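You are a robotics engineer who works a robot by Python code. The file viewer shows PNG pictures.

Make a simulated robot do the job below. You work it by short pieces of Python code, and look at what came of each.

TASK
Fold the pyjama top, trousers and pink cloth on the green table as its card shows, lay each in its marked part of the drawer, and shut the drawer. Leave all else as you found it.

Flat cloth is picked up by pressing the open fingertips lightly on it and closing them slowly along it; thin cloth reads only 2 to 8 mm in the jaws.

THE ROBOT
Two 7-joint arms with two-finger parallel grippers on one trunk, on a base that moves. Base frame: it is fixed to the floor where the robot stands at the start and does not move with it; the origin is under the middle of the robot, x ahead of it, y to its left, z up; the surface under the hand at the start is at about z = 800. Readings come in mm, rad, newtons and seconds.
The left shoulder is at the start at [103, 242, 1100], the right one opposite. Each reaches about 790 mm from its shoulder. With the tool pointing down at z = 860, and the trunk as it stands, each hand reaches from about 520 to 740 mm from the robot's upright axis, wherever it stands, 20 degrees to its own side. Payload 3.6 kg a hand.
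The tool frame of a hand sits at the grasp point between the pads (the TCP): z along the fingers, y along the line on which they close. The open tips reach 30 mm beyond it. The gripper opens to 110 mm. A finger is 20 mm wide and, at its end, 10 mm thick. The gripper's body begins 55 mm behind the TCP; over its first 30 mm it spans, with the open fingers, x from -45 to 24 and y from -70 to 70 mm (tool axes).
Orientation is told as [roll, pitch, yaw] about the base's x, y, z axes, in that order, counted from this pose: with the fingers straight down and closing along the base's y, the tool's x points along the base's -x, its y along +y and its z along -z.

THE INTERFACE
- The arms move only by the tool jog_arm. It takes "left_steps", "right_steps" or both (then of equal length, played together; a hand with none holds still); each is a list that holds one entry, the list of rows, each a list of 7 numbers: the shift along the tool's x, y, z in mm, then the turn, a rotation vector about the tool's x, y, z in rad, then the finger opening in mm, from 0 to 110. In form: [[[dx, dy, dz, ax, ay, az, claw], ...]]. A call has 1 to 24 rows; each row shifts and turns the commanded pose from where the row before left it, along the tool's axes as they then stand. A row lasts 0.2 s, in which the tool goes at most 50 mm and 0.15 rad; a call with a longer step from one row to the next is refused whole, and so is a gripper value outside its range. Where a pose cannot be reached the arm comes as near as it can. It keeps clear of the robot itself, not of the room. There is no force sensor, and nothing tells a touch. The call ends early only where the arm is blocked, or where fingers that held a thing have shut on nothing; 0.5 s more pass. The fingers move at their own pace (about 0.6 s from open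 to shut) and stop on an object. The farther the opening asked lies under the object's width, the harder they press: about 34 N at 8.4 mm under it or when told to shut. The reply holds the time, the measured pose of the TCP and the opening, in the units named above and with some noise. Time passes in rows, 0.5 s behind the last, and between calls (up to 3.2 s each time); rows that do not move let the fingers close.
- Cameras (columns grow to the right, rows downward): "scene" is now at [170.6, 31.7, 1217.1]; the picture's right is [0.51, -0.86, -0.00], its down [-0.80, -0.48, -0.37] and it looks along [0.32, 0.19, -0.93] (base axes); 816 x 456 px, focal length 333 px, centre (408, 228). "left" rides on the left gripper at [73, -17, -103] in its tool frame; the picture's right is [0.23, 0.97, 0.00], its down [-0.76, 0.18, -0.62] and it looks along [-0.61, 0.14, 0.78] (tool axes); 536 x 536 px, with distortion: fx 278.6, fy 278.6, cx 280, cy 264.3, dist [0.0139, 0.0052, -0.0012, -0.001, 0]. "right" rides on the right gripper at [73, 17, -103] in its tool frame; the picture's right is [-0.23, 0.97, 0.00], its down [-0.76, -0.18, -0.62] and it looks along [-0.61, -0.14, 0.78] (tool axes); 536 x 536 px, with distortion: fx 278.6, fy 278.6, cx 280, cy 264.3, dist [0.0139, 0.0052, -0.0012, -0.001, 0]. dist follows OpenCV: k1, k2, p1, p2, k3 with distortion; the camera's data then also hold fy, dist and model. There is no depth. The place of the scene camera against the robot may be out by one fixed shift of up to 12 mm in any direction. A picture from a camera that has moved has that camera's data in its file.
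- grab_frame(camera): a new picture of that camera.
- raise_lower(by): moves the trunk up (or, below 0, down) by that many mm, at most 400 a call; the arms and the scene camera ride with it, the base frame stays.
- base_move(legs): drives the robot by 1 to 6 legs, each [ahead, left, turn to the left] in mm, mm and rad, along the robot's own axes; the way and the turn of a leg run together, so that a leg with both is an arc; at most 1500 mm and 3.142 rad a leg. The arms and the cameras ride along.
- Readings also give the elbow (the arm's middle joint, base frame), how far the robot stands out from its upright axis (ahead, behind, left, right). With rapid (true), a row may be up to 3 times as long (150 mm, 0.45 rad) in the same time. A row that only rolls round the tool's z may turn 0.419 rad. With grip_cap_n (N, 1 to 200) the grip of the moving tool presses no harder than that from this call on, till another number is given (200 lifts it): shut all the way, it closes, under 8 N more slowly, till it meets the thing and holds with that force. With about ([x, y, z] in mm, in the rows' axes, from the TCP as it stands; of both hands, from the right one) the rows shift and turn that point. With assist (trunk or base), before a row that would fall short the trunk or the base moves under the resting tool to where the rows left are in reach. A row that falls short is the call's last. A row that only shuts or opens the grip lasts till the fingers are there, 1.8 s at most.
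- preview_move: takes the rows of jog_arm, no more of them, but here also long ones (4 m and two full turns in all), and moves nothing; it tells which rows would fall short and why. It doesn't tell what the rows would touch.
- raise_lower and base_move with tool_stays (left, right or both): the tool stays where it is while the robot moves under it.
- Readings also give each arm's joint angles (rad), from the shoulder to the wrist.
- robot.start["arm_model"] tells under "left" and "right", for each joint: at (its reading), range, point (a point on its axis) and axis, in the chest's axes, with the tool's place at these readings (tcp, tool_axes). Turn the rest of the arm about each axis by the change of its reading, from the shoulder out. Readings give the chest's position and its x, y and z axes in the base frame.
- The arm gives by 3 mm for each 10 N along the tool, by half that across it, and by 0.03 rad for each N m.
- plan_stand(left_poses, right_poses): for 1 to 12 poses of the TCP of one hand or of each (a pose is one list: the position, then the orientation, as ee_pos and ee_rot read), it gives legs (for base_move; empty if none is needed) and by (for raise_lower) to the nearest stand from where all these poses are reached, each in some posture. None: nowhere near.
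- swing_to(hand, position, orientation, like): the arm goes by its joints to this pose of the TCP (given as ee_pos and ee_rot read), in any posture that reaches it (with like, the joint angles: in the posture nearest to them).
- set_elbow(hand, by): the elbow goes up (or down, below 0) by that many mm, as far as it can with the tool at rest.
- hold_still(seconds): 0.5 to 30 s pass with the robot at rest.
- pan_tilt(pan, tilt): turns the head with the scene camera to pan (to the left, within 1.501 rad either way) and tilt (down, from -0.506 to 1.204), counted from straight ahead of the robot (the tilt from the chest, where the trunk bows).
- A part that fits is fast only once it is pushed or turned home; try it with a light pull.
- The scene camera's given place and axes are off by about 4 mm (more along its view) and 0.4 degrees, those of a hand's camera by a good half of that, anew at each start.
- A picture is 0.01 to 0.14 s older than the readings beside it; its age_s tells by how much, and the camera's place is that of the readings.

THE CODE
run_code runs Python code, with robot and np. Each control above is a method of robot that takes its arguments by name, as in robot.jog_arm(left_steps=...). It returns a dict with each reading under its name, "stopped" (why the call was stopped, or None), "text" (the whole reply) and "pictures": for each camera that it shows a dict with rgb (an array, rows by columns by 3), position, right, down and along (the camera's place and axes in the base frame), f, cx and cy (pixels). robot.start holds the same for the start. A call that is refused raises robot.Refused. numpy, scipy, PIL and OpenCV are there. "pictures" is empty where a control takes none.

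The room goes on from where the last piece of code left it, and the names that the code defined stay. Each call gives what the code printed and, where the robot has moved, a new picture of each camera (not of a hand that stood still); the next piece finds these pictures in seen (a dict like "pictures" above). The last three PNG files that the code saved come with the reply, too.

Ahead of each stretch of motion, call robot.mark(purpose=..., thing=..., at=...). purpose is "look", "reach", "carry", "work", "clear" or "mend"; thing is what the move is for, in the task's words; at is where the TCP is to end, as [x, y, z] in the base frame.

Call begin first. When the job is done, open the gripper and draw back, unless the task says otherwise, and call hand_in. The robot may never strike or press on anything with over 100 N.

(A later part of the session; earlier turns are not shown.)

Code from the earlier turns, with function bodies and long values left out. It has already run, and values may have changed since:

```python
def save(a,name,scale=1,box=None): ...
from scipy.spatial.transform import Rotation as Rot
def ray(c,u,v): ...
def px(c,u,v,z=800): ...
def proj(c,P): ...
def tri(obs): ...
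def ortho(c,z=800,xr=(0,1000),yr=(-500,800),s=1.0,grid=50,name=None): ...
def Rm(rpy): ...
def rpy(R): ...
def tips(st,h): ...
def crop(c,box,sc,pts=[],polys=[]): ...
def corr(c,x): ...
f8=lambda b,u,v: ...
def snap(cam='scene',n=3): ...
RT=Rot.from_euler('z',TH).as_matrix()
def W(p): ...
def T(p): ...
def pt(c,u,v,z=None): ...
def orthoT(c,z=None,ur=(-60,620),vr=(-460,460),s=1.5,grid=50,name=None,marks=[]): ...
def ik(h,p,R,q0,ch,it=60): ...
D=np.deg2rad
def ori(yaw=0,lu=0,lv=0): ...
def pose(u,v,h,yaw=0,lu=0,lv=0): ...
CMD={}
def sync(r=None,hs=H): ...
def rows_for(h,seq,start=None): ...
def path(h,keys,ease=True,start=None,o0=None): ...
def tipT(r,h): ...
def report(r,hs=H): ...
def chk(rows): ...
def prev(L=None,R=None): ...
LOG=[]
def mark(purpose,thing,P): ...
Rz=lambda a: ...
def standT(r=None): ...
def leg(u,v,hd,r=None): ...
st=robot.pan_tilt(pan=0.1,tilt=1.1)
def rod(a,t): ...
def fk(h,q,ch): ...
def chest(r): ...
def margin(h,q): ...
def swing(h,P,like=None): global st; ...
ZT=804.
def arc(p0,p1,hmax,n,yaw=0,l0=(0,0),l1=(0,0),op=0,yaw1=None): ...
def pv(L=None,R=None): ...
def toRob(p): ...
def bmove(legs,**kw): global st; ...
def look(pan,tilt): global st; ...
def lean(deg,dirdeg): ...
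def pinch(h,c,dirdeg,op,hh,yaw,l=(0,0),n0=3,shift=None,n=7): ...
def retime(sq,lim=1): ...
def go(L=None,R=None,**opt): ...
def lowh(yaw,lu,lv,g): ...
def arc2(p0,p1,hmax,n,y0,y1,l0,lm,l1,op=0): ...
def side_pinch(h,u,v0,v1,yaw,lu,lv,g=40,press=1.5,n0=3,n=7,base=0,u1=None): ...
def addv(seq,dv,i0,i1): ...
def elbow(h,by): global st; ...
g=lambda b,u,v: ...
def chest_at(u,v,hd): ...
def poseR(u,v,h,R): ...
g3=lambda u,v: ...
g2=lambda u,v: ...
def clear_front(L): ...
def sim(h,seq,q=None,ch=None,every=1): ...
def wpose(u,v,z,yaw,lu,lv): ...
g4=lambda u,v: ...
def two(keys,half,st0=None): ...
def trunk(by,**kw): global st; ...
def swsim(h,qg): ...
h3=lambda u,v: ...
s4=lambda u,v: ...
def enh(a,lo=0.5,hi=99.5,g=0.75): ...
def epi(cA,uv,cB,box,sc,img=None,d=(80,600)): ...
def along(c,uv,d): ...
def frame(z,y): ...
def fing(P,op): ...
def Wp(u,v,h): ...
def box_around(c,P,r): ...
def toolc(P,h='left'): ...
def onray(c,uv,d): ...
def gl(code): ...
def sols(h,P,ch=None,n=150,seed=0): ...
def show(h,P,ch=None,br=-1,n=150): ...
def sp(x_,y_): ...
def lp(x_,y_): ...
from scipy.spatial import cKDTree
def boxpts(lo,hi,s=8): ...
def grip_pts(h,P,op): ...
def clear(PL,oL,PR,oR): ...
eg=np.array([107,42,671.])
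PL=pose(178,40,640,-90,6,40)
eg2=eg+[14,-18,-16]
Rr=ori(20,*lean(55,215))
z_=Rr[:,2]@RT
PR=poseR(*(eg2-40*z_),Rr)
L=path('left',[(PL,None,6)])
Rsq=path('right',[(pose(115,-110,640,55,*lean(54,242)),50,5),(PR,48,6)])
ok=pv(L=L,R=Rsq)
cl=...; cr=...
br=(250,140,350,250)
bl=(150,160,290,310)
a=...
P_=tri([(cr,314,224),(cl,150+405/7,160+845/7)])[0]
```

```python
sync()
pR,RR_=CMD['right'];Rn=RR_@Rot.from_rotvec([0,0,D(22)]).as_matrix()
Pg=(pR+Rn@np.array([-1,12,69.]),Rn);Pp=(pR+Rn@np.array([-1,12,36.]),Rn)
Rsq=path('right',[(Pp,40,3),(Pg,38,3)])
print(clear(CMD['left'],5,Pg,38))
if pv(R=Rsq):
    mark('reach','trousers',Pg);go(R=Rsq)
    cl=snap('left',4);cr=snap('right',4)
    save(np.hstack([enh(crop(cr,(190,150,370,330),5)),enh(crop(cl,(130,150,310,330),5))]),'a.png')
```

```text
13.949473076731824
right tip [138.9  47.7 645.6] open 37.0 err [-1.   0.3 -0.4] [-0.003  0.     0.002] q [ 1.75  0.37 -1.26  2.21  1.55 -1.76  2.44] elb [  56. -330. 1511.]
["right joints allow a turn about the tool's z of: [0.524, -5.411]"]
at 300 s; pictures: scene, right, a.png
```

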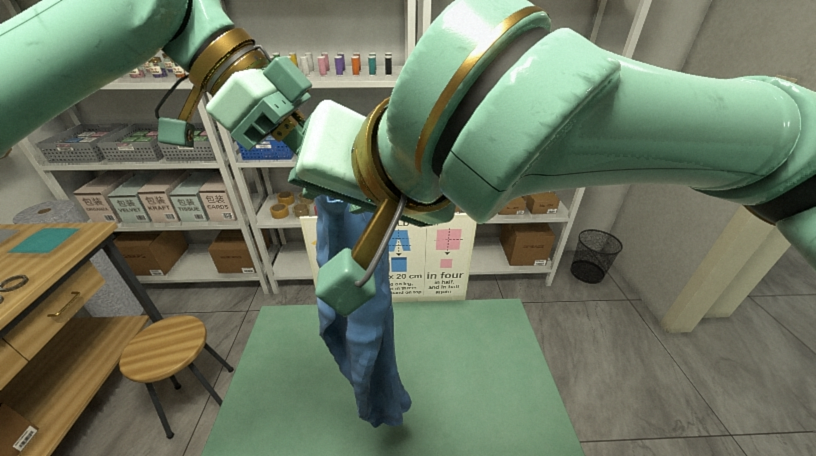

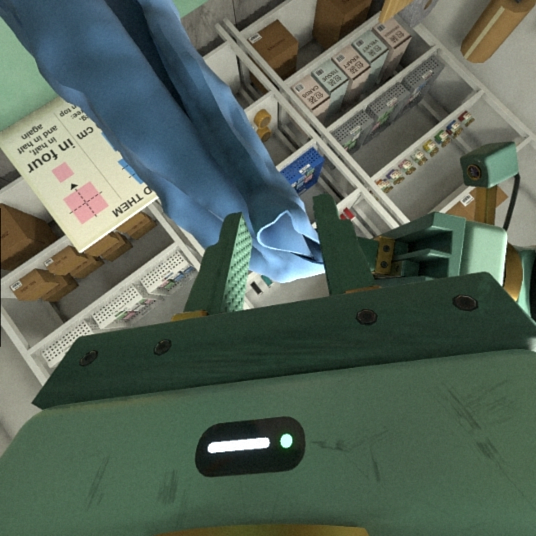

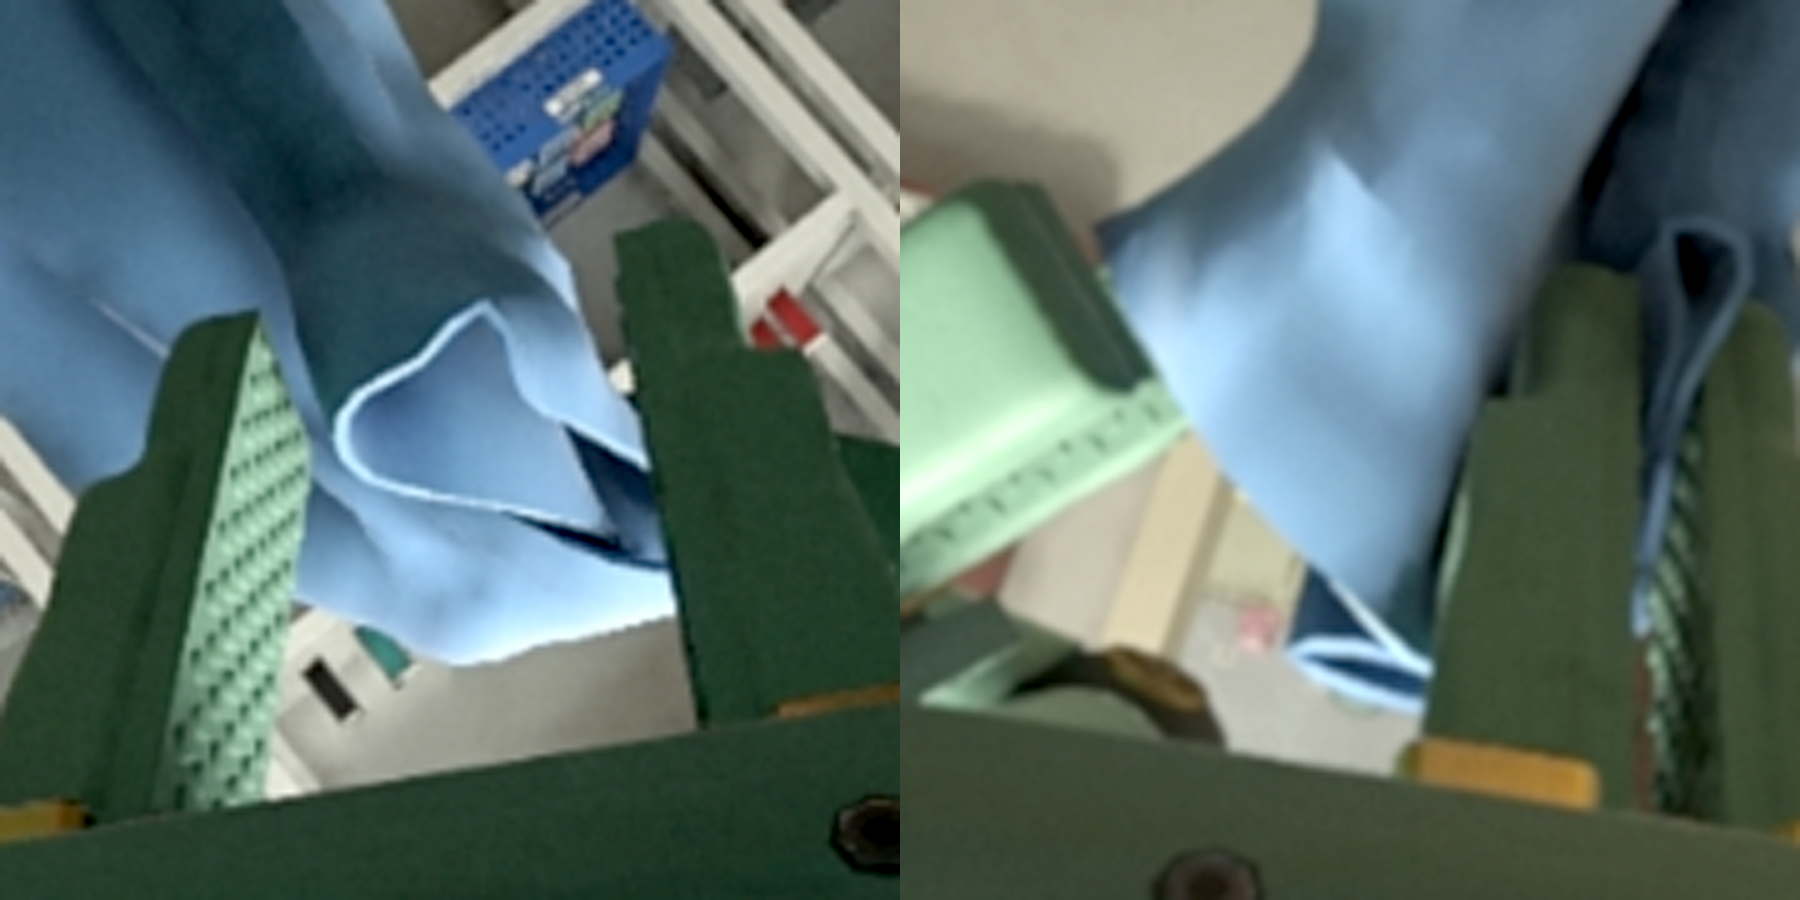

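```python
P_,res=tri([(cr,190+485/5-.5,150+300/5-.5),(cl,130+200/5-.5,150+228/5-.5)]);print(toolc(P_,'right'),res)
Pm=(np.array(st['right_ee_pos']),Rm(st['right_ee_rot']))
save(np.hstack([enh(crop(cr,(190,150,370,330),5,polys=fing(Pm,37))),enh(crop(cl,(100,150,280,330),5,polys=fing(Pm,37)))]),'a.png')
```

```text
[12.2  5.6 17.9] [array([0.1, 0.7]), array([-0.1, -0.7])]
at 300 s; pictures: a.png
```

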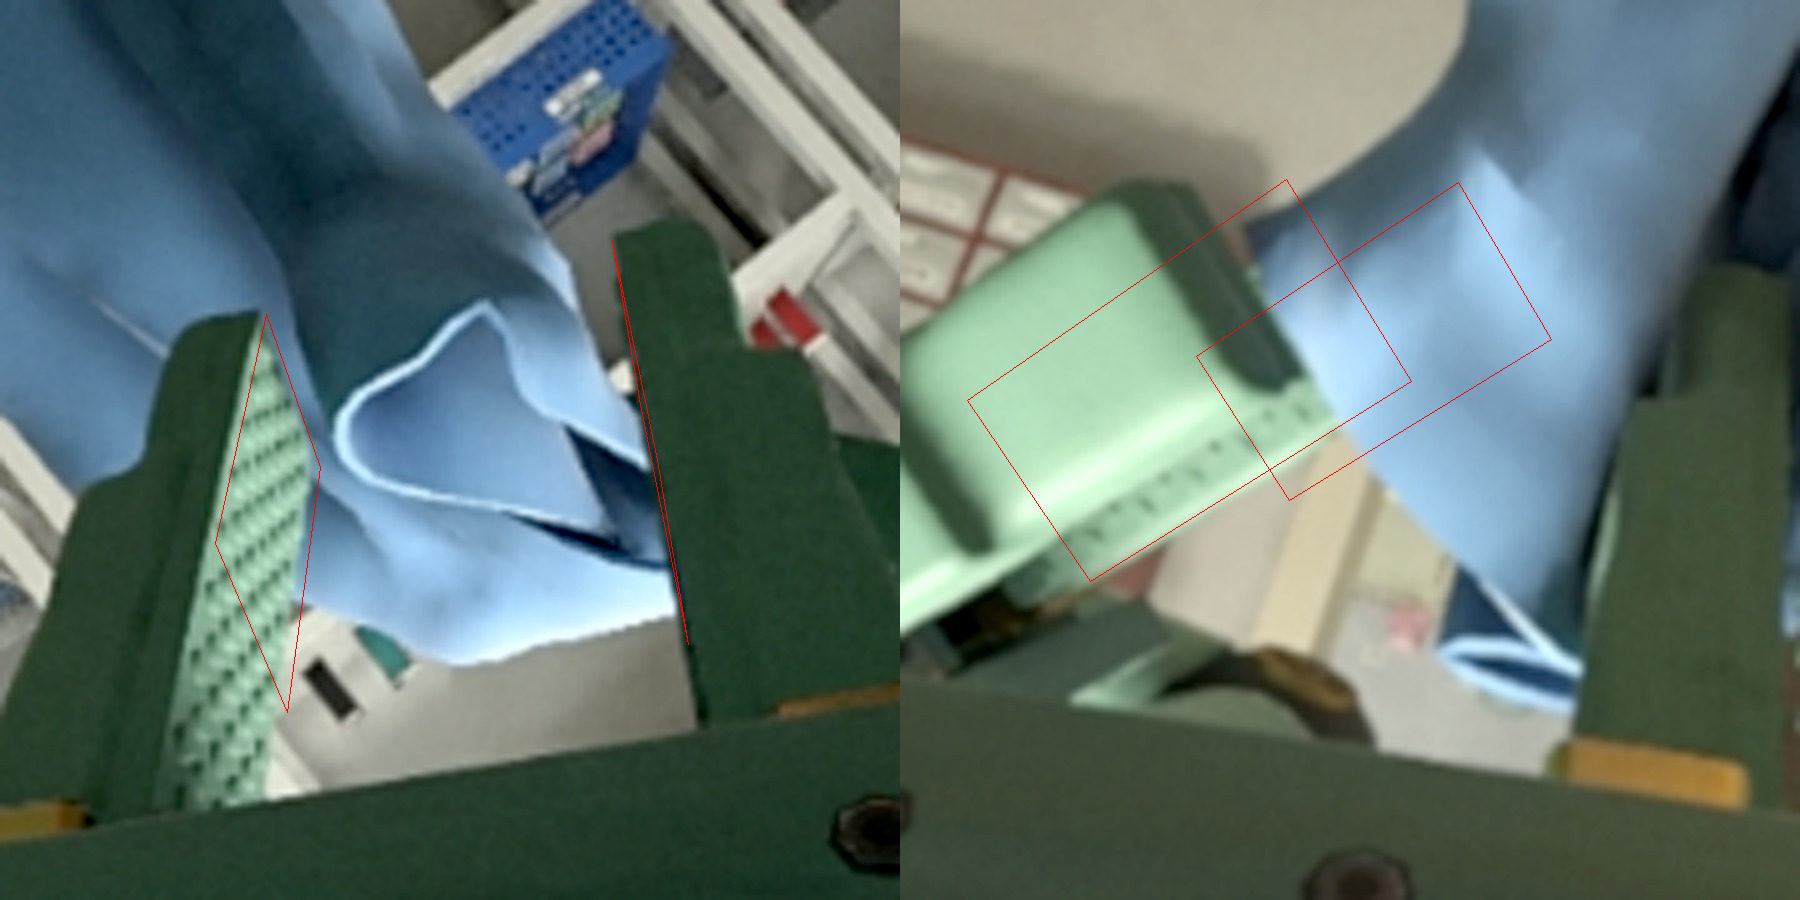

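```python
crp=LOG[-2]['pictures']['right']
for nm,uv0,xy in(('kink',(303.3,172.6),(485,300)),('bulge',(279,187),(338,432)),('left bend',(306,186),(535,400))):
    P_,res=tri([(cr,190+xy[0]/5-.5,150+xy[1]/5-.5),(crp,*uv0)]);print(nm,toolc(P_,'right'),res)
```

```text
Traceback (most recent call last):
  File "code120", line 1, in <module>
    crp=LOG[-2]['pictures']['right']
        ~~~~~~~~~~~~~~~~~~~^^^^^^^^^
KeyError: 'right'
at 300 s; pictures: none, as the robot has not moved
```

```python
def cam_at(c,r_now,r_then,h):
    Ra,Rb=Rm(r_now[h+'_ee_rot']),Rm(r_then[h+'_ee_rot']);M=Rb@Ra.T;c2=dict(c)
    c2['position']=np.array(r_then[h+'_ee_pos'])+M@(np.array(c['position'])-np.array(r_now[h+'_ee_pos']))
    for k_ in('right','down','along'): c2[k_]=M@np.array(c[k_])
    return c2
crp=cam_at(cr,st,LOG[-2],'right')
for nm,uv0,xy in(('kink',(303.3,172.6),(485,300)),('bulge',(279,187),(338,432)),('left bend',(306,186),(535,400))):
    P_,res=tri([(cr,190+xy[0]/5-.5,150+xy[1]/5-.5),(crp,*uv0)]);print(nm,toolc(P_,'right'),res)
```

```text
kink [ 2.2  4.3 36.3] [array([1.2, 1.3]), array([-0.5, -1.2])]
bulge [ -6.1 -13.3  26.3] [array([2.8, 3.3]), array([-1.1, -3.1])]
left bend [-4.6  7.5 26.5] [array([0., 0.]), array([0., 0.])]
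at 300 s; pictures: none, as the robot has not moved
```

```python
pR,Rn=CMD['right'];Pg=(pR+Rn@np.array([2,0,13.]),Rn)
A_=grip_pts('left',CMD['left'],5);B_=grip_pts('right',(Pg[0]-6*Rn[:,2],Rn),30);dd,ii=cKDTree(A_).query(B_);j_=dd.argmin()
print(dd.min(),Rn.T@(B_[j_]-Pg[0]),CMD['left'][1].T@(A_[ii[j_]]-CMD['left'][0]))
Rsq=path('right',[(Pg,34,2),(None,12,2),(None,0,1),(None,0,1)])
if dd.min()>6 and pv(R=Rsq):
    mark('reach','trousers',Pg);go(R=Rsq)
    cl=snap('left',4);cr=snap('right',4)
    save(np.hstack([enh(crop(cr,(190,150,370,330),5)),enh(crop(cl,(130,150,310,330),5))]),'a.png')
```

```text
10.581116810246922 [-10. -15.  24.] [ 5.46337722e-14 -1.55000000e+01  3.00000000e+01]
right tip [146.1  54.8 636.9] open 3.3 err [-1.1  0.8 -0.4] [-0.004  0.003  0.003] q [ 1.72  0.35 -1.28  2.18  1.51 -1.75  2.43] elb [  59. -323. 1503.]
["right joints allow a turn about the tool's z of: [0.524, -5.411]"]
at 307 s; pictures: scene, right, a.png
```

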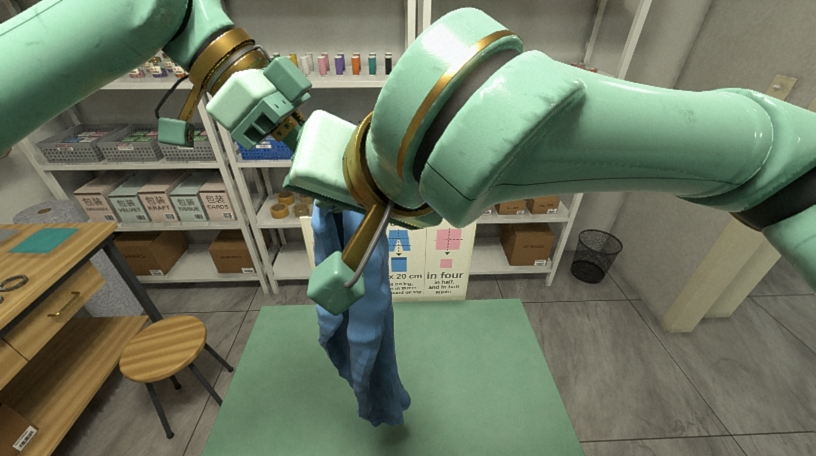

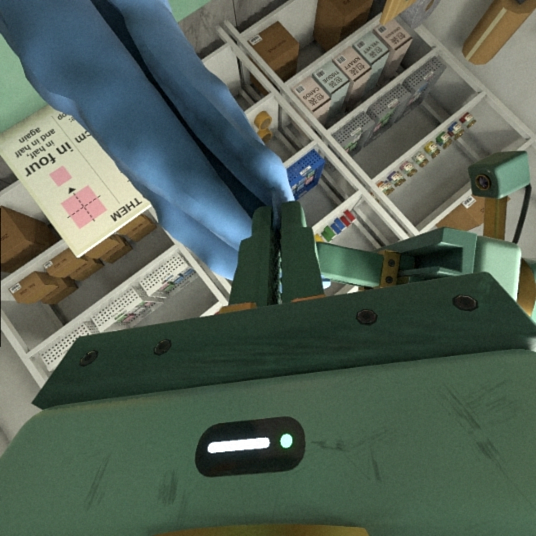

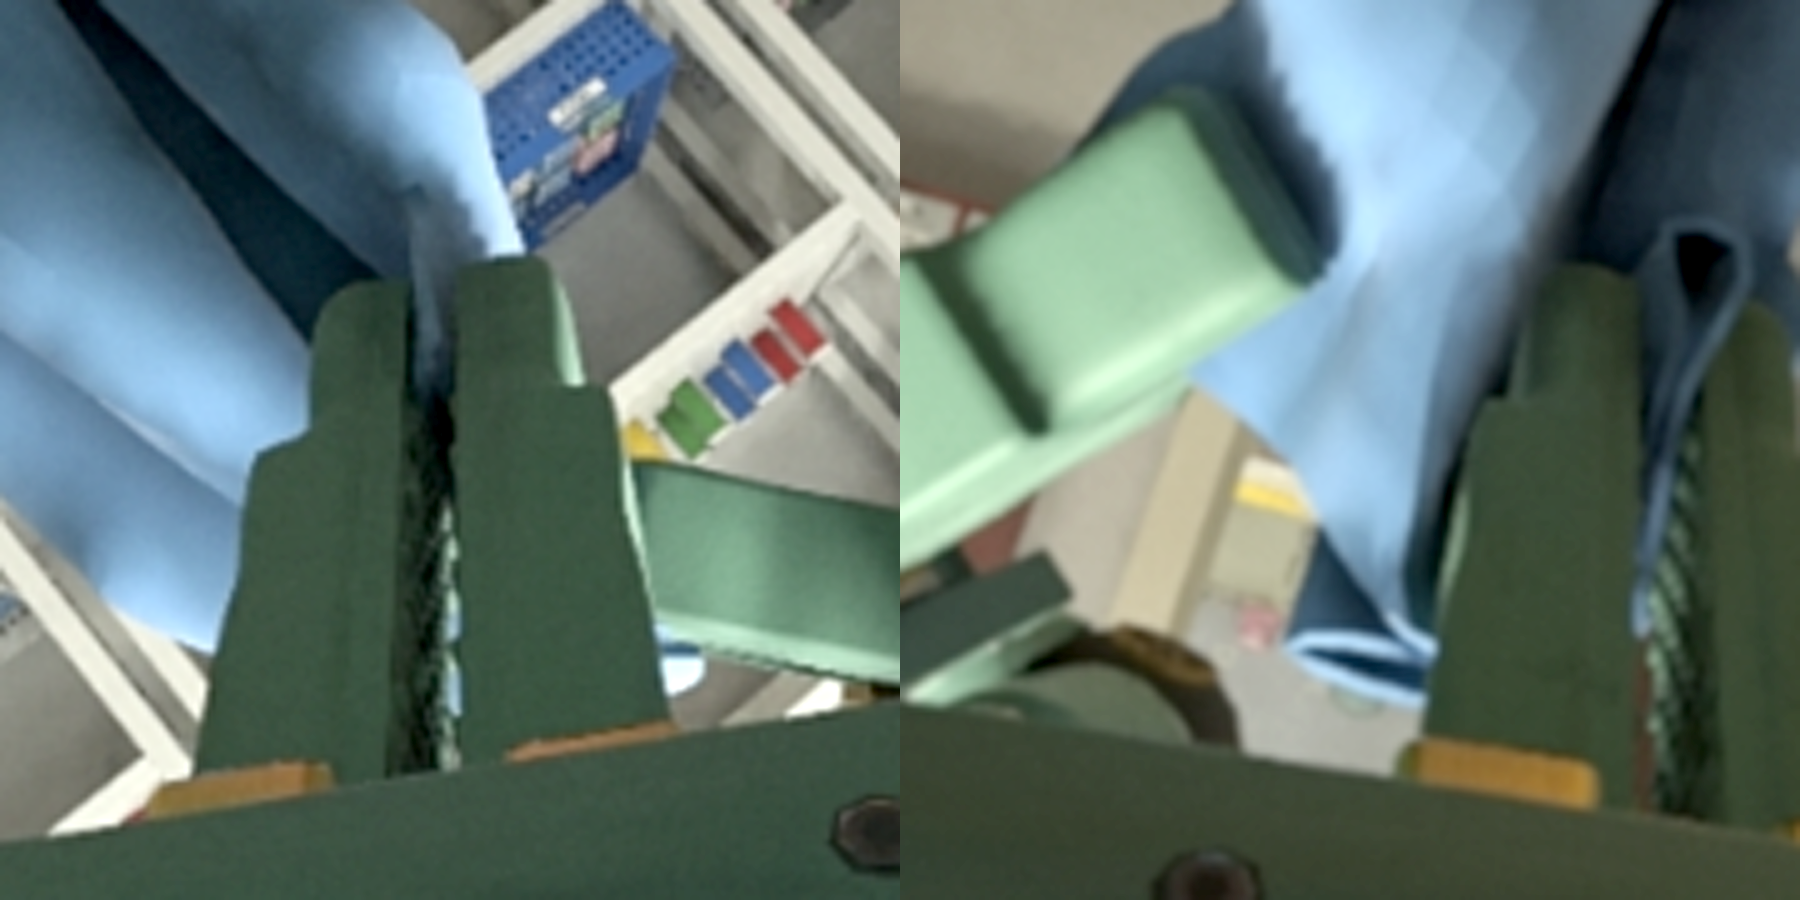

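```python
pR,Rn=CMD['right'];pL,RL=CMD['left']
Rend=pose(150,-70,660,78,*lean(32,255))
Rsq=path('right',[((pR-22*Rn[:,2],Rn),None,2),(pose(128,8,652,28,*lean(48,232)),None,4),(pose(140,-25,656,52,*lean(40,245)),None,4),(Rend,None,5)])
Lend=pose(165,170,590,-90,*lean(58,95))
L=path('left',[(None,None,4),(None,26,2),((pL-45*RL[:,2],RL),40,3),(Lend,50,6)])
sim('left',L[6:],every=2);sim('right',Rsq,every=3)
ok=pv(L=L,R=Rsq);print(ok,[clear(L[i][0],L[i][1],Rsq[i][0],4).round() for i in range(len(Rsq))])
if ok:
    mark('work','trousers',Rend);go(L=L,R=Rsq)
    cs=snap('scene',5);cl=snap('left',5);cr=snap('right',5)
    save(enh(crop(cs,(320,100,540,340),4)),'s.png')
```

```text
0 [ 1.69  0.57 -1.19  1.53  2.65 -1.76  0.04] 0.2 [  33.  387. 1494.] [ 200.  188. 1620.]
2 [ 1.72  0.59 -1.15  1.47  2.73 -1.87  0.07] 0.4 [  28.  393. 1503.] [ 203.  212. 1646.]
4 [ 1.65  0.73 -1.1   1.58  2.68 -1.73 -0.05] 0.0 [   7.  429. 1482.] [ 189.  254. 1624.]
6 [ 1.5   0.9  -1.03  1.72  2.63 -1.58 -0.22] 0.0 [ -26.  468. 1449.] [ 171.  302. 1580.]
8 [ 1.24  1.09 -0.94  1.84  2.61 -1.4  -0.49] 0.0 [ -79.  506. 1413.] [ 149.  356. 1511.]
0 [ 1.75  0.36 -1.27  2.21  1.54 -1.76  2.46] 0.3 [  56. -328. 1511.] [ -11.  -53. 1574.]
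3 [ 1.7   0.48 -1.16  2.22  1.67 -1.66  2.05] 0.0 [  46. -362. 1497.] [   4.  -92. 1591.]
6 [ 1.64  0.57 -1.06  2.14  1.91 -1.61  1.49] 0.0 [  35. -391. 1482.] [  39. -131. 1609.]
9 [ 1.62  0.59 -1.01  1.99  2.16 -1.71  1.06] 0.0 [  32. -396. 1479.] [  80. -153. 1629.]
12 [ 1.63  0.6  -0.98  1.88  2.34 -1.85  0.75] 0.0 [  30. -400. 1480.] [ 106. -172. 1642.]
True [np.float64(18.0), np.float64(23.0), np.float64(25.0), np.float64(28.0), np.float64(28.0), np.float64(30.0), np.float64(35.0), np.float64(51.0), np.float64(71.0), np.float64(89.0), np.float64(110.0), np.float64(134.0), np.float64(162.0), np.float64(194.0), np.float64(232.0)]
left tip [165.1 169.6 590. ] open 49.6 err [ 0.2 -0.5  0.2] [0.007 0.006 0.001] q [ 1.23  1.08 -0.91  1.84  2.61 -1.44 -0.46] elb [ -77.  504. 1409.]
right tip [149.4 -69.5 660.2] open 3.3 err [-0.3  0.6  0.3] [-0.003  0.008  0.003] q [ 1.65  0.61 -0.98  1.81  2.46 -1.96  0.58] elb [  29. -400. 1486.]
["left joints allow a turn about the tool's z of: [3.665, -3.84]", "right joints allow a turn about the tool's z of: [3.142, -4.189]"]
at 314 s; pictures: scene, right, left, s.png
```

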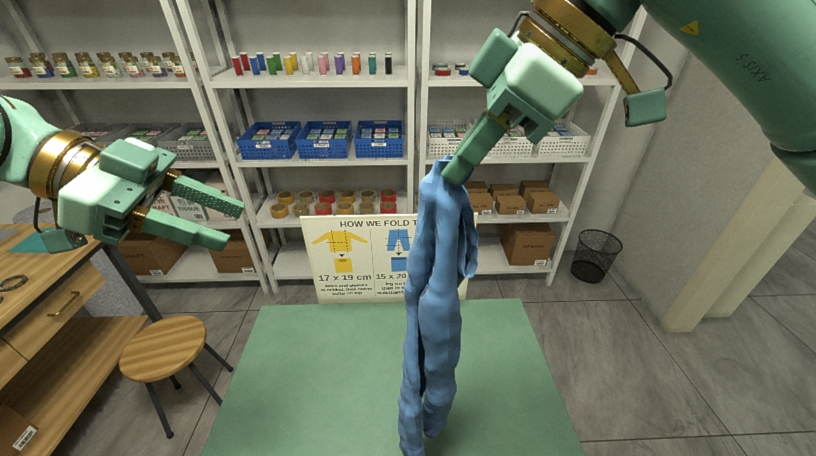

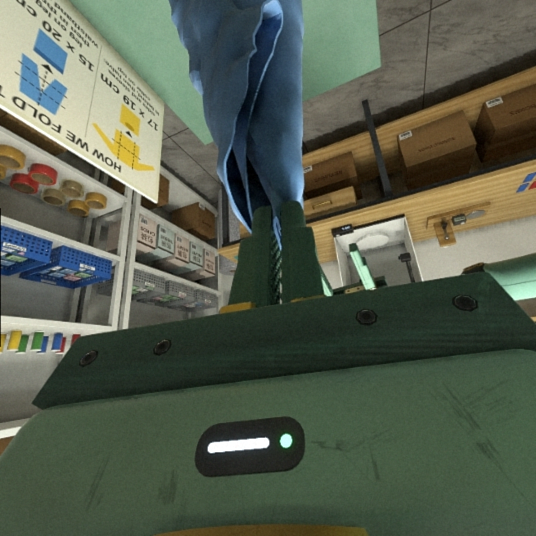

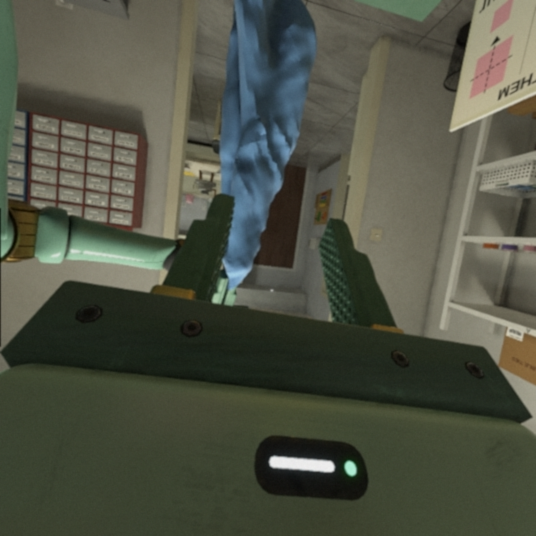

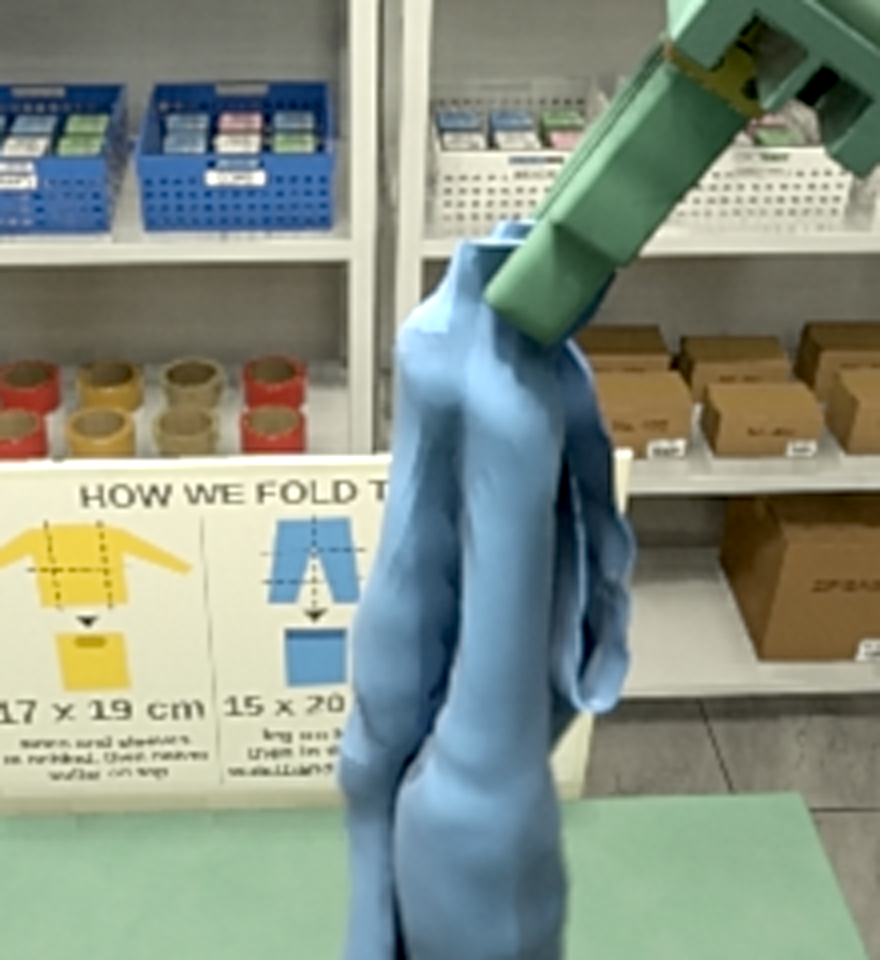

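```python
sync()
Rend=pose(190,-60,660,180,*lean(28,178))
Rsq=path('right',[(pose(160,-70,660,105,*lean(16,265)),None,4),(pose(175,-65,660,140,*lean(8,200)),None,5),(Rend,None,6)])
sim('right',Rsq,every=2)
ok=pv(R=Rsq);print(ok)
csA=cs;crA=cr
P_,res=tri([(cs,470,277),(cr,273,6)]);print((T(P_)-[0,0,ZT]).round(),res)
if ok:
    mark('work','trousers',Rend);go(R=Rsq)
    cs=snap('scene',5);cl=snap('left',5);cr=snap('right',5)
    save(enh(crop(cs,(320,100,540,340),4)),'s.png');save(cl,'l.png')
```

```text
0 [ 1.69  0.56 -1.01  1.74  2.53 -2.05  0.5 ] 0.0 [  35. -388. 1495.] [ 132. -170. 1659.]
2 [ 1.76  0.48 -1.08  1.61  2.65 -2.23  0.35] 0.0 [  43. -364. 1514.] [ 149. -145. 1671.]
4 [ 1.81  0.41 -1.14  1.53  2.73 -2.38  0.19] 0.3 [  47. -342. 1529.] [ 156. -119. 1678.]
6 [ 1.83  0.35 -1.16  1.5   2.75 -2.49  0.03] 0.3 [  50. -324. 1537.] [ 154.  -96. 1682.]
8 [ 1.85  0.3  -1.17  1.49  2.75 -2.59 -0.13] 0.4 [  52. -310. 1542.] [ 146.  -75. 1682.]
10 [ 1.82  0.28 -1.13  1.56  2.7  -2.7  -0.25] 0.0 [  56. -304. 1534.] [ 127.  -63. 1678.]
12 [ 1.78  0.27 -1.1   1.65  2.62 -2.75 -0.41] 0.0 [  59. -303. 1525.] [ 107.  -57. 1670.]
14 [ 1.74  0.28 -1.06  1.75  2.5  -2.77 -0.61] 0.0 [  62. -305. 1511.] [  87.  -56. 1658.]
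True
[127. -97. 537.] [array([-1.8, -1.8]), array([ 1.3, -6.9])]
right tip [190.  -59.9 660.3] open 3.3 err [-0.2  0.1  0.2] [-0.    -0.008  0.002] q [ 1.88  0.35 -1.25  1.76  2.33 -2.38 -0.88] elb [  47. -322. 1551.]
["right joints allow a turn about the tool's z of: [4.887, -2.443]"]
at 321 s; pictures: scene, right, s.png, l.png
```

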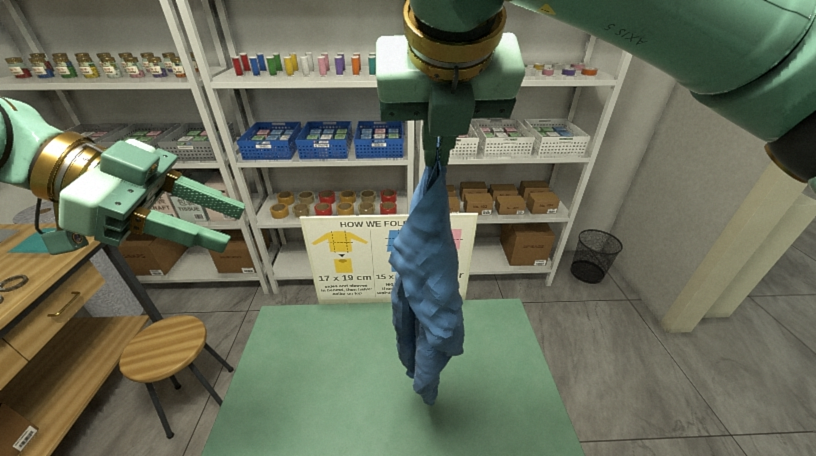

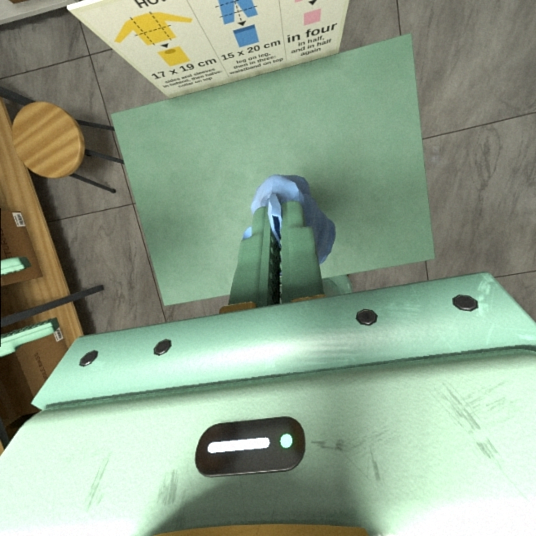

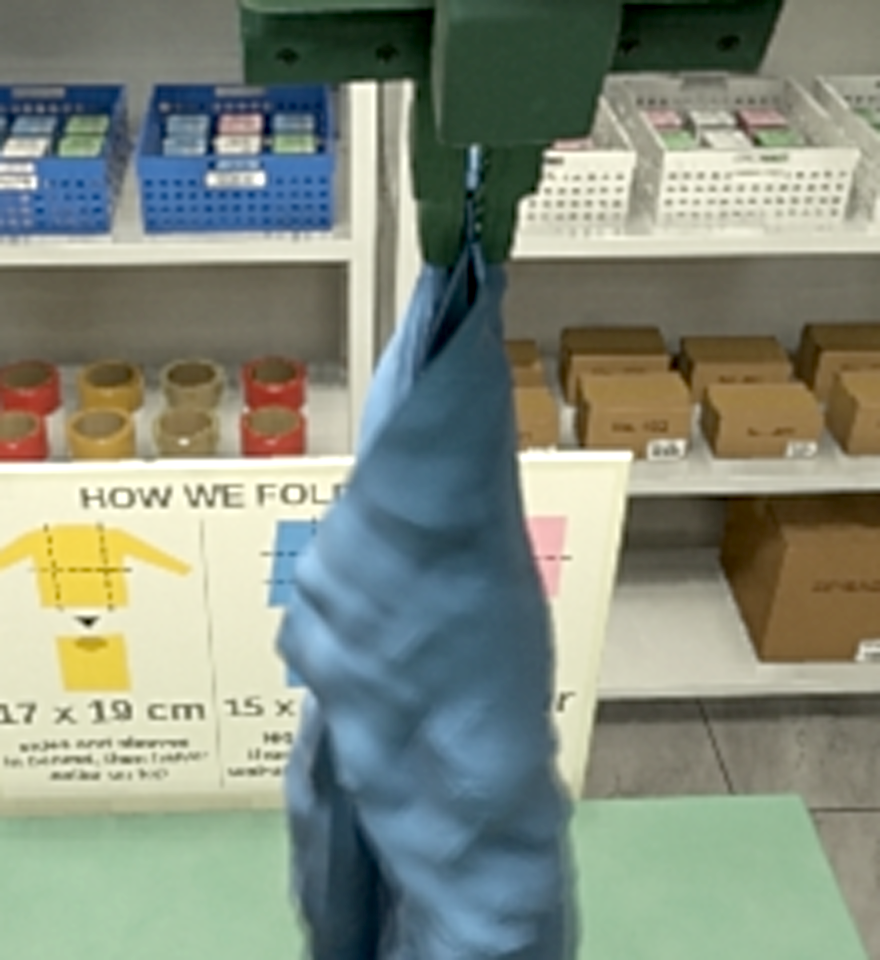

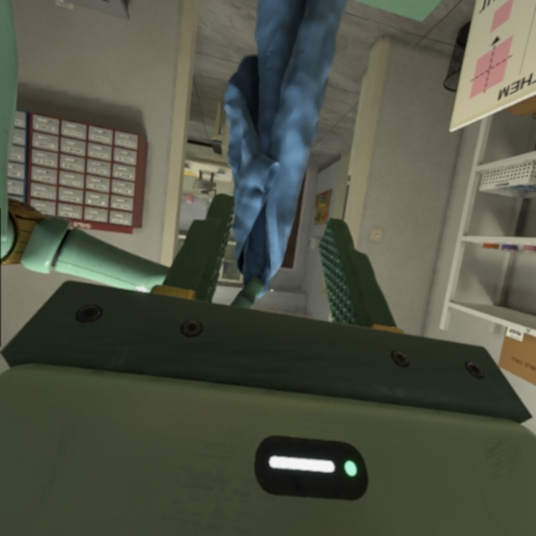

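```python
cl=snap('left',10);cs=snap('scene',8)
bl=(200,40,340,310)
a=enh(crop(cl,bl,4),g=0.7)
a2=enh(crop(cl,(225,125,305,260),8),g=0.7)
save(np.hstack([a[::-1,::-1],a2[::-1,::-1]]),'l.png')
bs=(360,140,480,320)
a=np.ascontiguousarray(enh(crop(cs,bs,6)))
for uv in((275,162),(262,153),(240,250)):
    a=epi(cl,uv,cs,bs,6,img=a,d=(240,420))
save(a,'s.png')
```

```text
at 321 s; pictures: l.png, s.png
```

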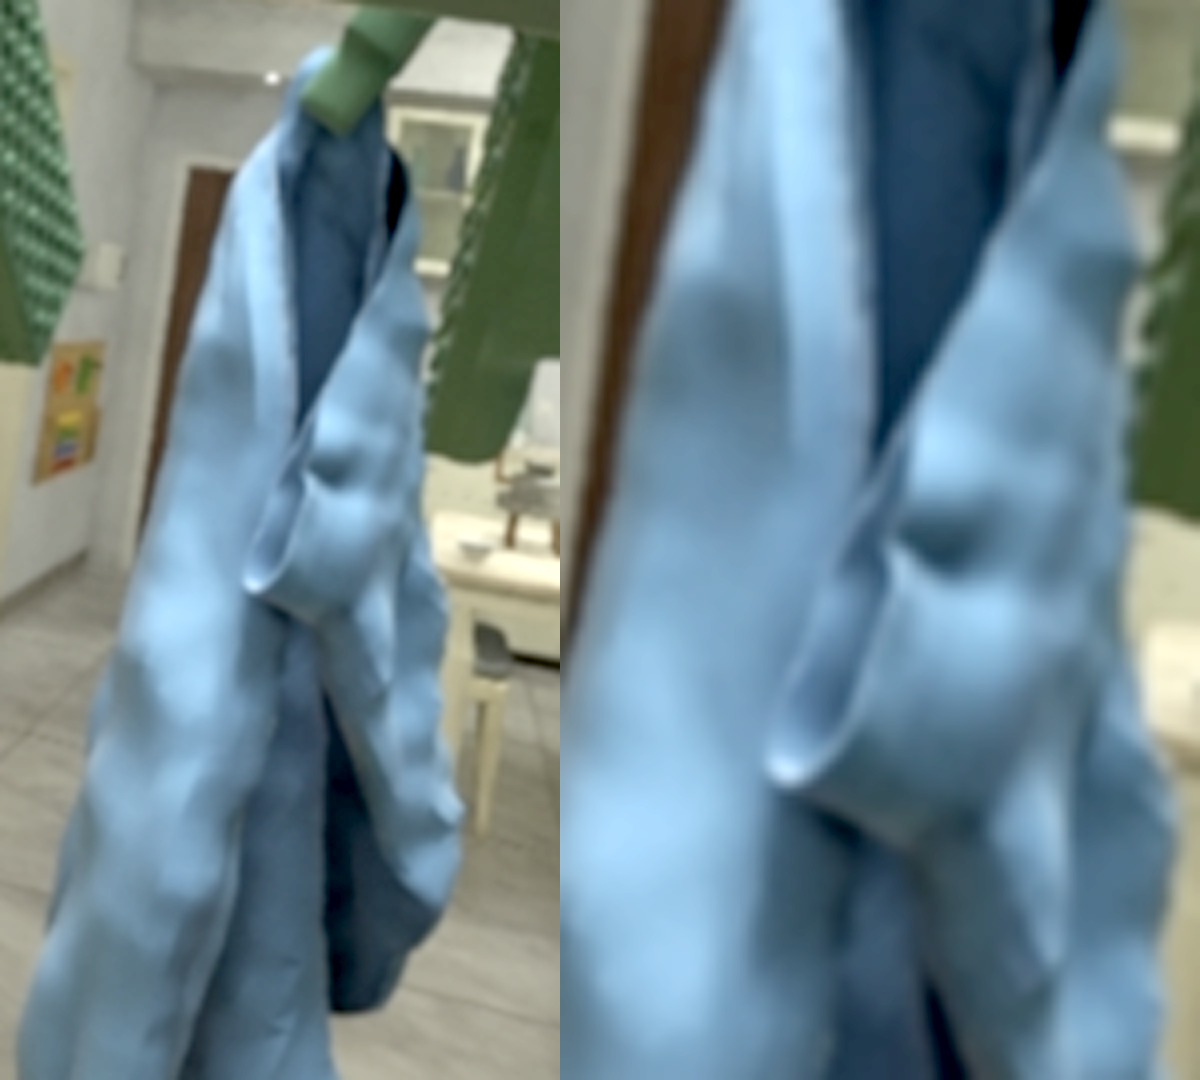

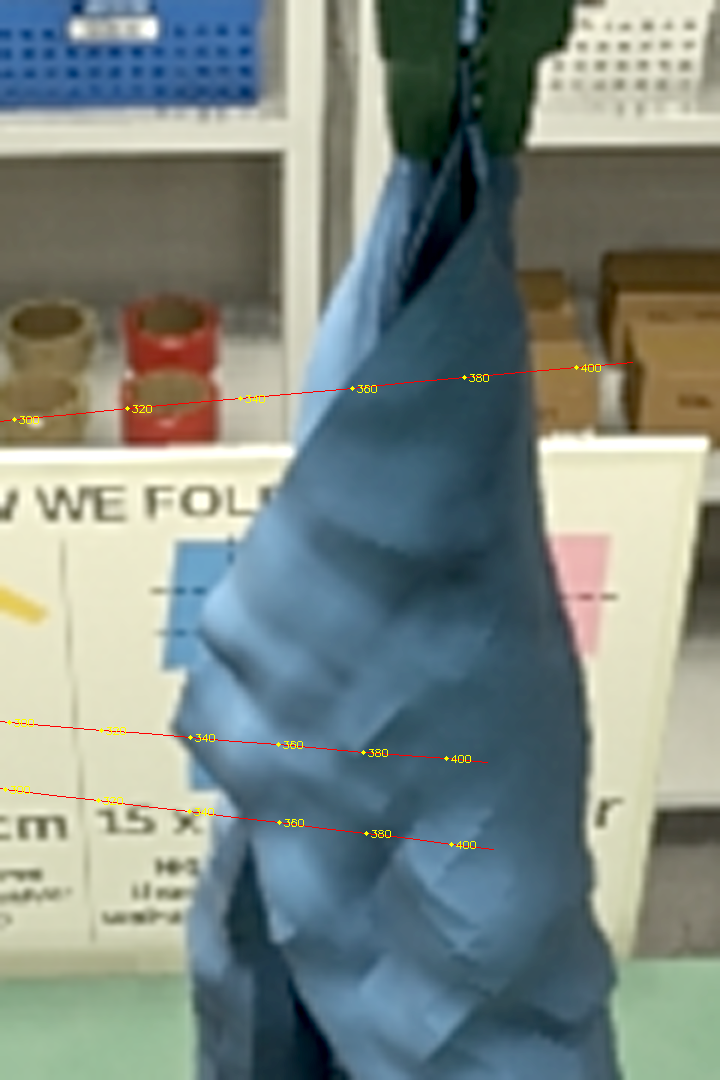

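```python
def up(x_,y_): return (225+(1200-x_)/8-.5,125+(1080-y_)/8-.5)
def sp(x_,y_): return (360+x_/6-.5,140+y_/6-.5)
for nm,l_,s_ in(('S1',(785,778),(173,727)),('bump',(915,450),(203,615)),('seam',(915,850),(245,820)),('upper',(1020,190),(365,355))):
    P_,res=tri([(cl,*up(*l_)),(cs,*sp(*s_))]);print(nm,(T(P_)-[0,0,ZT]).round(),res)
for d in(350,370,390): print('other leg',along(cl,up(720,780),d))
print(tri([(cl,200+(560-325)/4,40+(1080-118)/4),(cs,360+410/6,140+157/6)])[0].round(), Wp(190,-48,660).round())
```

```text
S1 [179.  -3. 518.] [array([0.2, 0.4]), array([0. , 0.3])]
bump [165. -10. 563.] [array([-0.9, -1.4]), array([ 0. , -1.6])]
seam [161. -18. 507.] [array([0.2, 0.3]), array([0. , 0.2])]
upper [162. -42. 612.] [array([3. , 6.6]), array([0.5, 8.3])]
other leg [190. -14. 513.]
other leg [192. -34. 508.]
other leg [195. -53. 503.]
[ 450.  139. 1462.] [ 462.  142. 1464.]
at 321 s; pictures: none, as the robot has not moved
```

```python
zl=np.array([-0.5,-0.8,-0.33]);zl/=np.linalg.norm(zl)
Rl=frame(zl,(0.8,-0.58,0.2));print((Rl[:,0]@RT).round(2))
eg=np.array([176,-4,529.])
PL=poseR(*(eg-32*zl),Rl)
L=path('left',[(PL,36,7)],ease=False)
sim('left',L,every=2);sim('left',[(poseR(*(eg+22*zl),Rl),0)])
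if pv(L=L):
    mark('reach','trousers',poseR(*(eg+22*zl),Rl));go(L=L)
    cl0=cl;cs=snap('scene',5);cl=snap('left',5)
    save(np.hstack([enh(crop(cl,(190,100,370,300),5)),enh(crop(cs,(300,150,480,350),5))]),'a.png')
```

```text
[ 0.35  0.16 -0.92]
0 [ 1.2   0.98 -0.91  1.77  2.64 -1.47 -0.54] 0.0 [ -56.  487. 1398.] [ 171.  338. 1498.]
2 [ 1.17  0.78 -0.9   1.6   2.72 -1.61 -0.66] 0.0 [ -16.  444. 1374.] [ 215.  298. 1470.]
4 [ 1.14  0.55 -0.84  1.38  2.78 -1.84 -0.72] 0.1 [  19.  384. 1351.] [ 259.  251. 1442.]
6 [ 1.11  0.24 -0.64  1.08  2.83 -2.25 -0.65] 0.4 [  43.  298. 1333.] [ 302.  198. 1416.]
0 [ 1.12  0.3  -0.9   1.22  2.78 -1.89 -0.87] 0.0 [  40.  311. 1334.] [ 275.  154. 1398.]
left tip [192.4  21.3 540.2] open 37.7 err [ 0.3 -0.3  0.6] [-0.003 -0.004 -0.   ] q [ 1.15  0.28 -0.74  1.08  2.86 -2.17 -0.73] elb [  45.  307. 1342.]
["left joints allow a turn about the tool's z of: [2.793, -3.665]"]
at 325 s; pictures: scene, left, a.png
```

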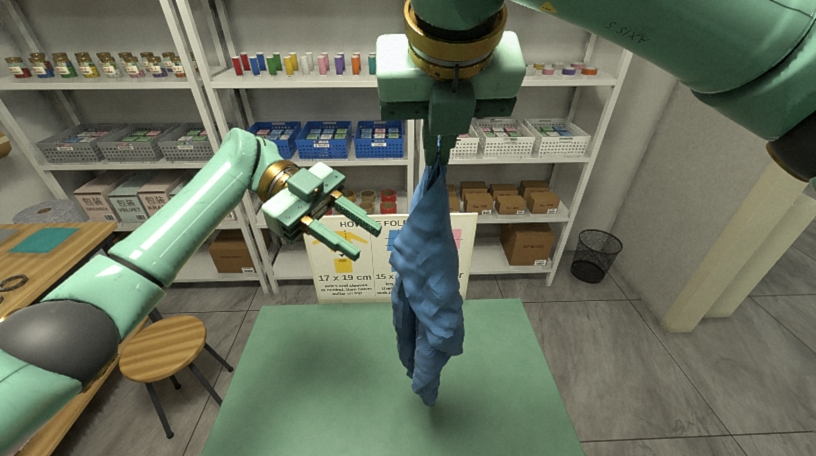

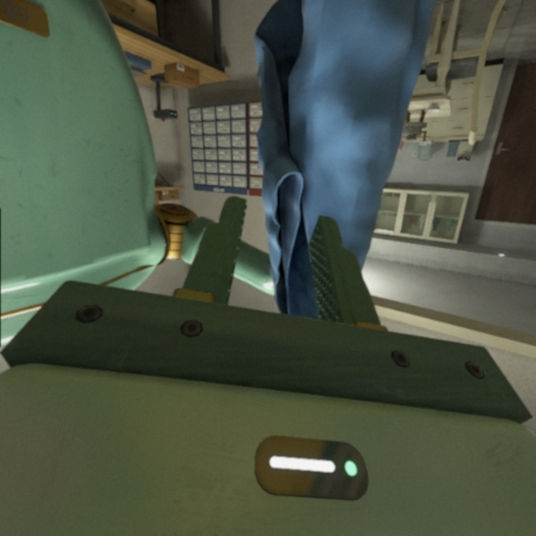

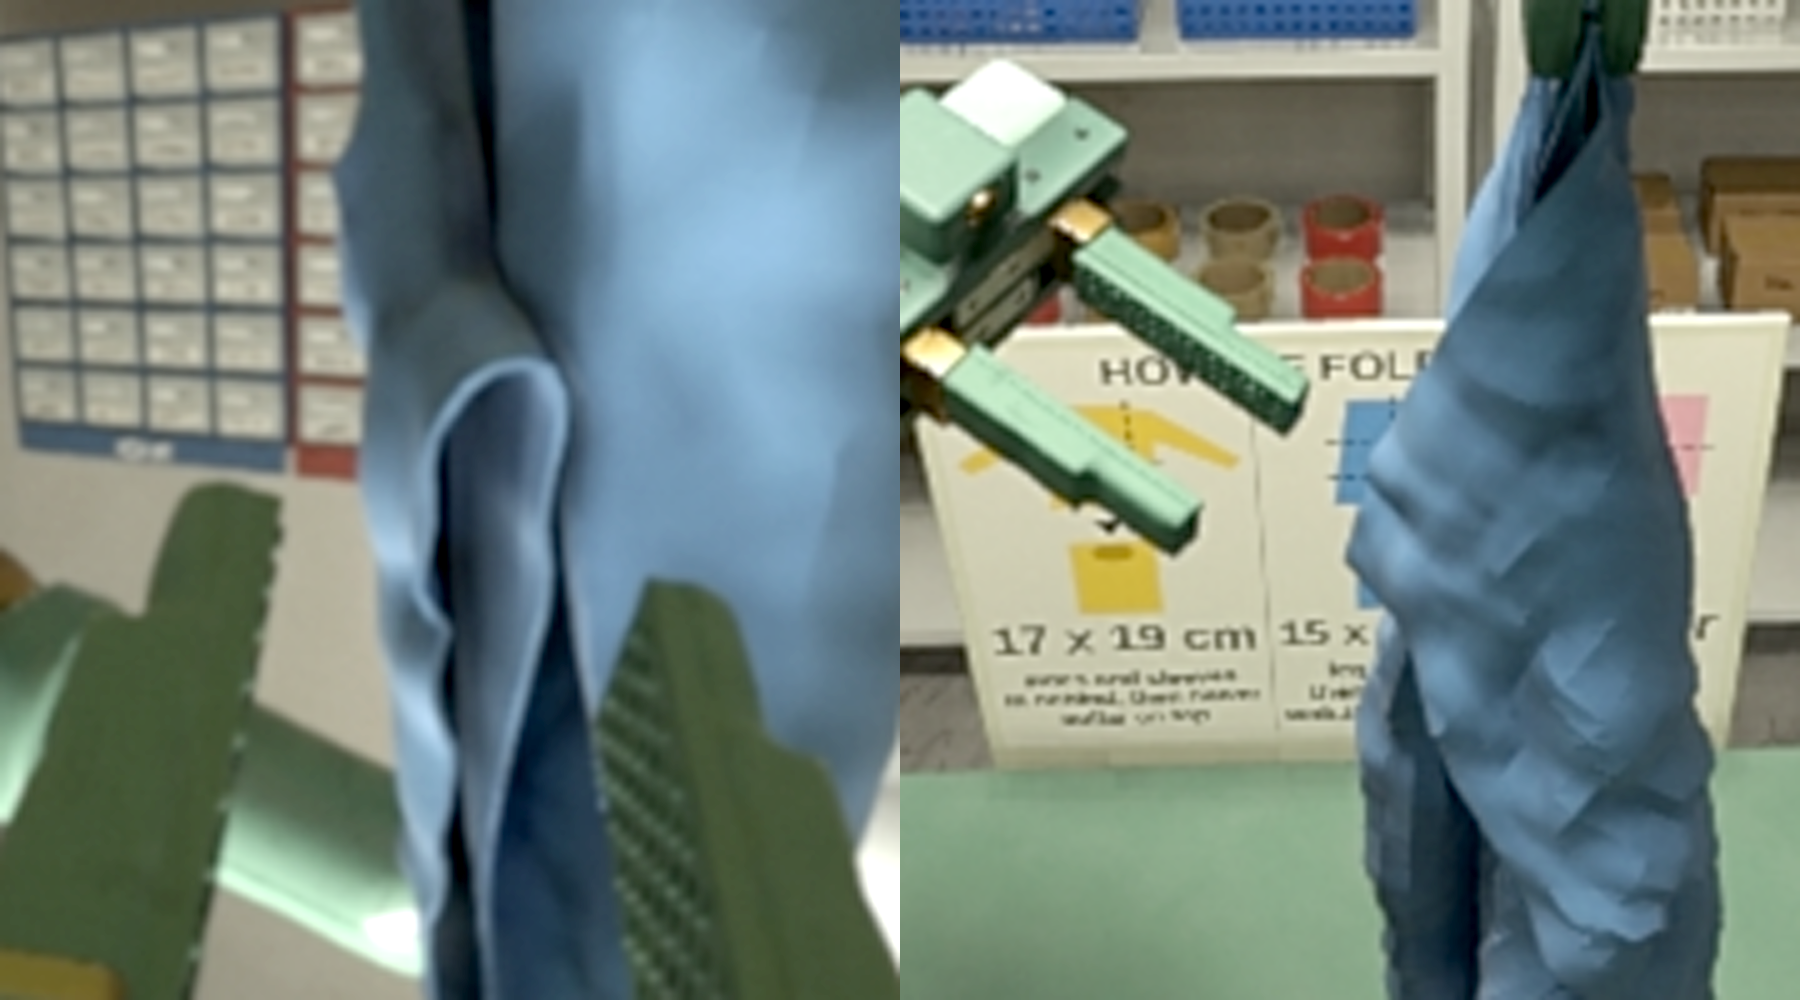

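```python
def lp(x_,y_): return (190+x_/5-.5,100+y_/5-.5)
for nm,l0,l1 in(('S1',(785,778),(525,362)),('notch',(890,545),(440,625))):
    P_,res=tri([(cl0,*up(*l0)),(cl,*lp(*l1))]);print(nm,toolc(P_),(T(P_)-[0,0,ZT]).round(),res)
P_,res=tri([(cs,389,260.5),(cl,*lp(525,362))]);print(toolc(P_),res)
# highlight blobs on the other leg
save(np.hstack([enh(crop(cl0,(240,90,340,230),7)),enh(crop(cl,(250,30,450,310),3.5))]),'a.png')
```

```text
S1 [12.9  5.1 71.6] [180. -13. 516.] [array([0.2, 0.8]), array([-0.5, -1.3])]
notch [-23.1   2.4  64.9] [169. -12. 550.] [array([0.1, 0.4]), array([-0.3, -0.7])]
[16.   3.  63.1] [array([ 0.4, -1.1]), array([-1.9, -2. ])]
at 325 s; pictures: a.png
```

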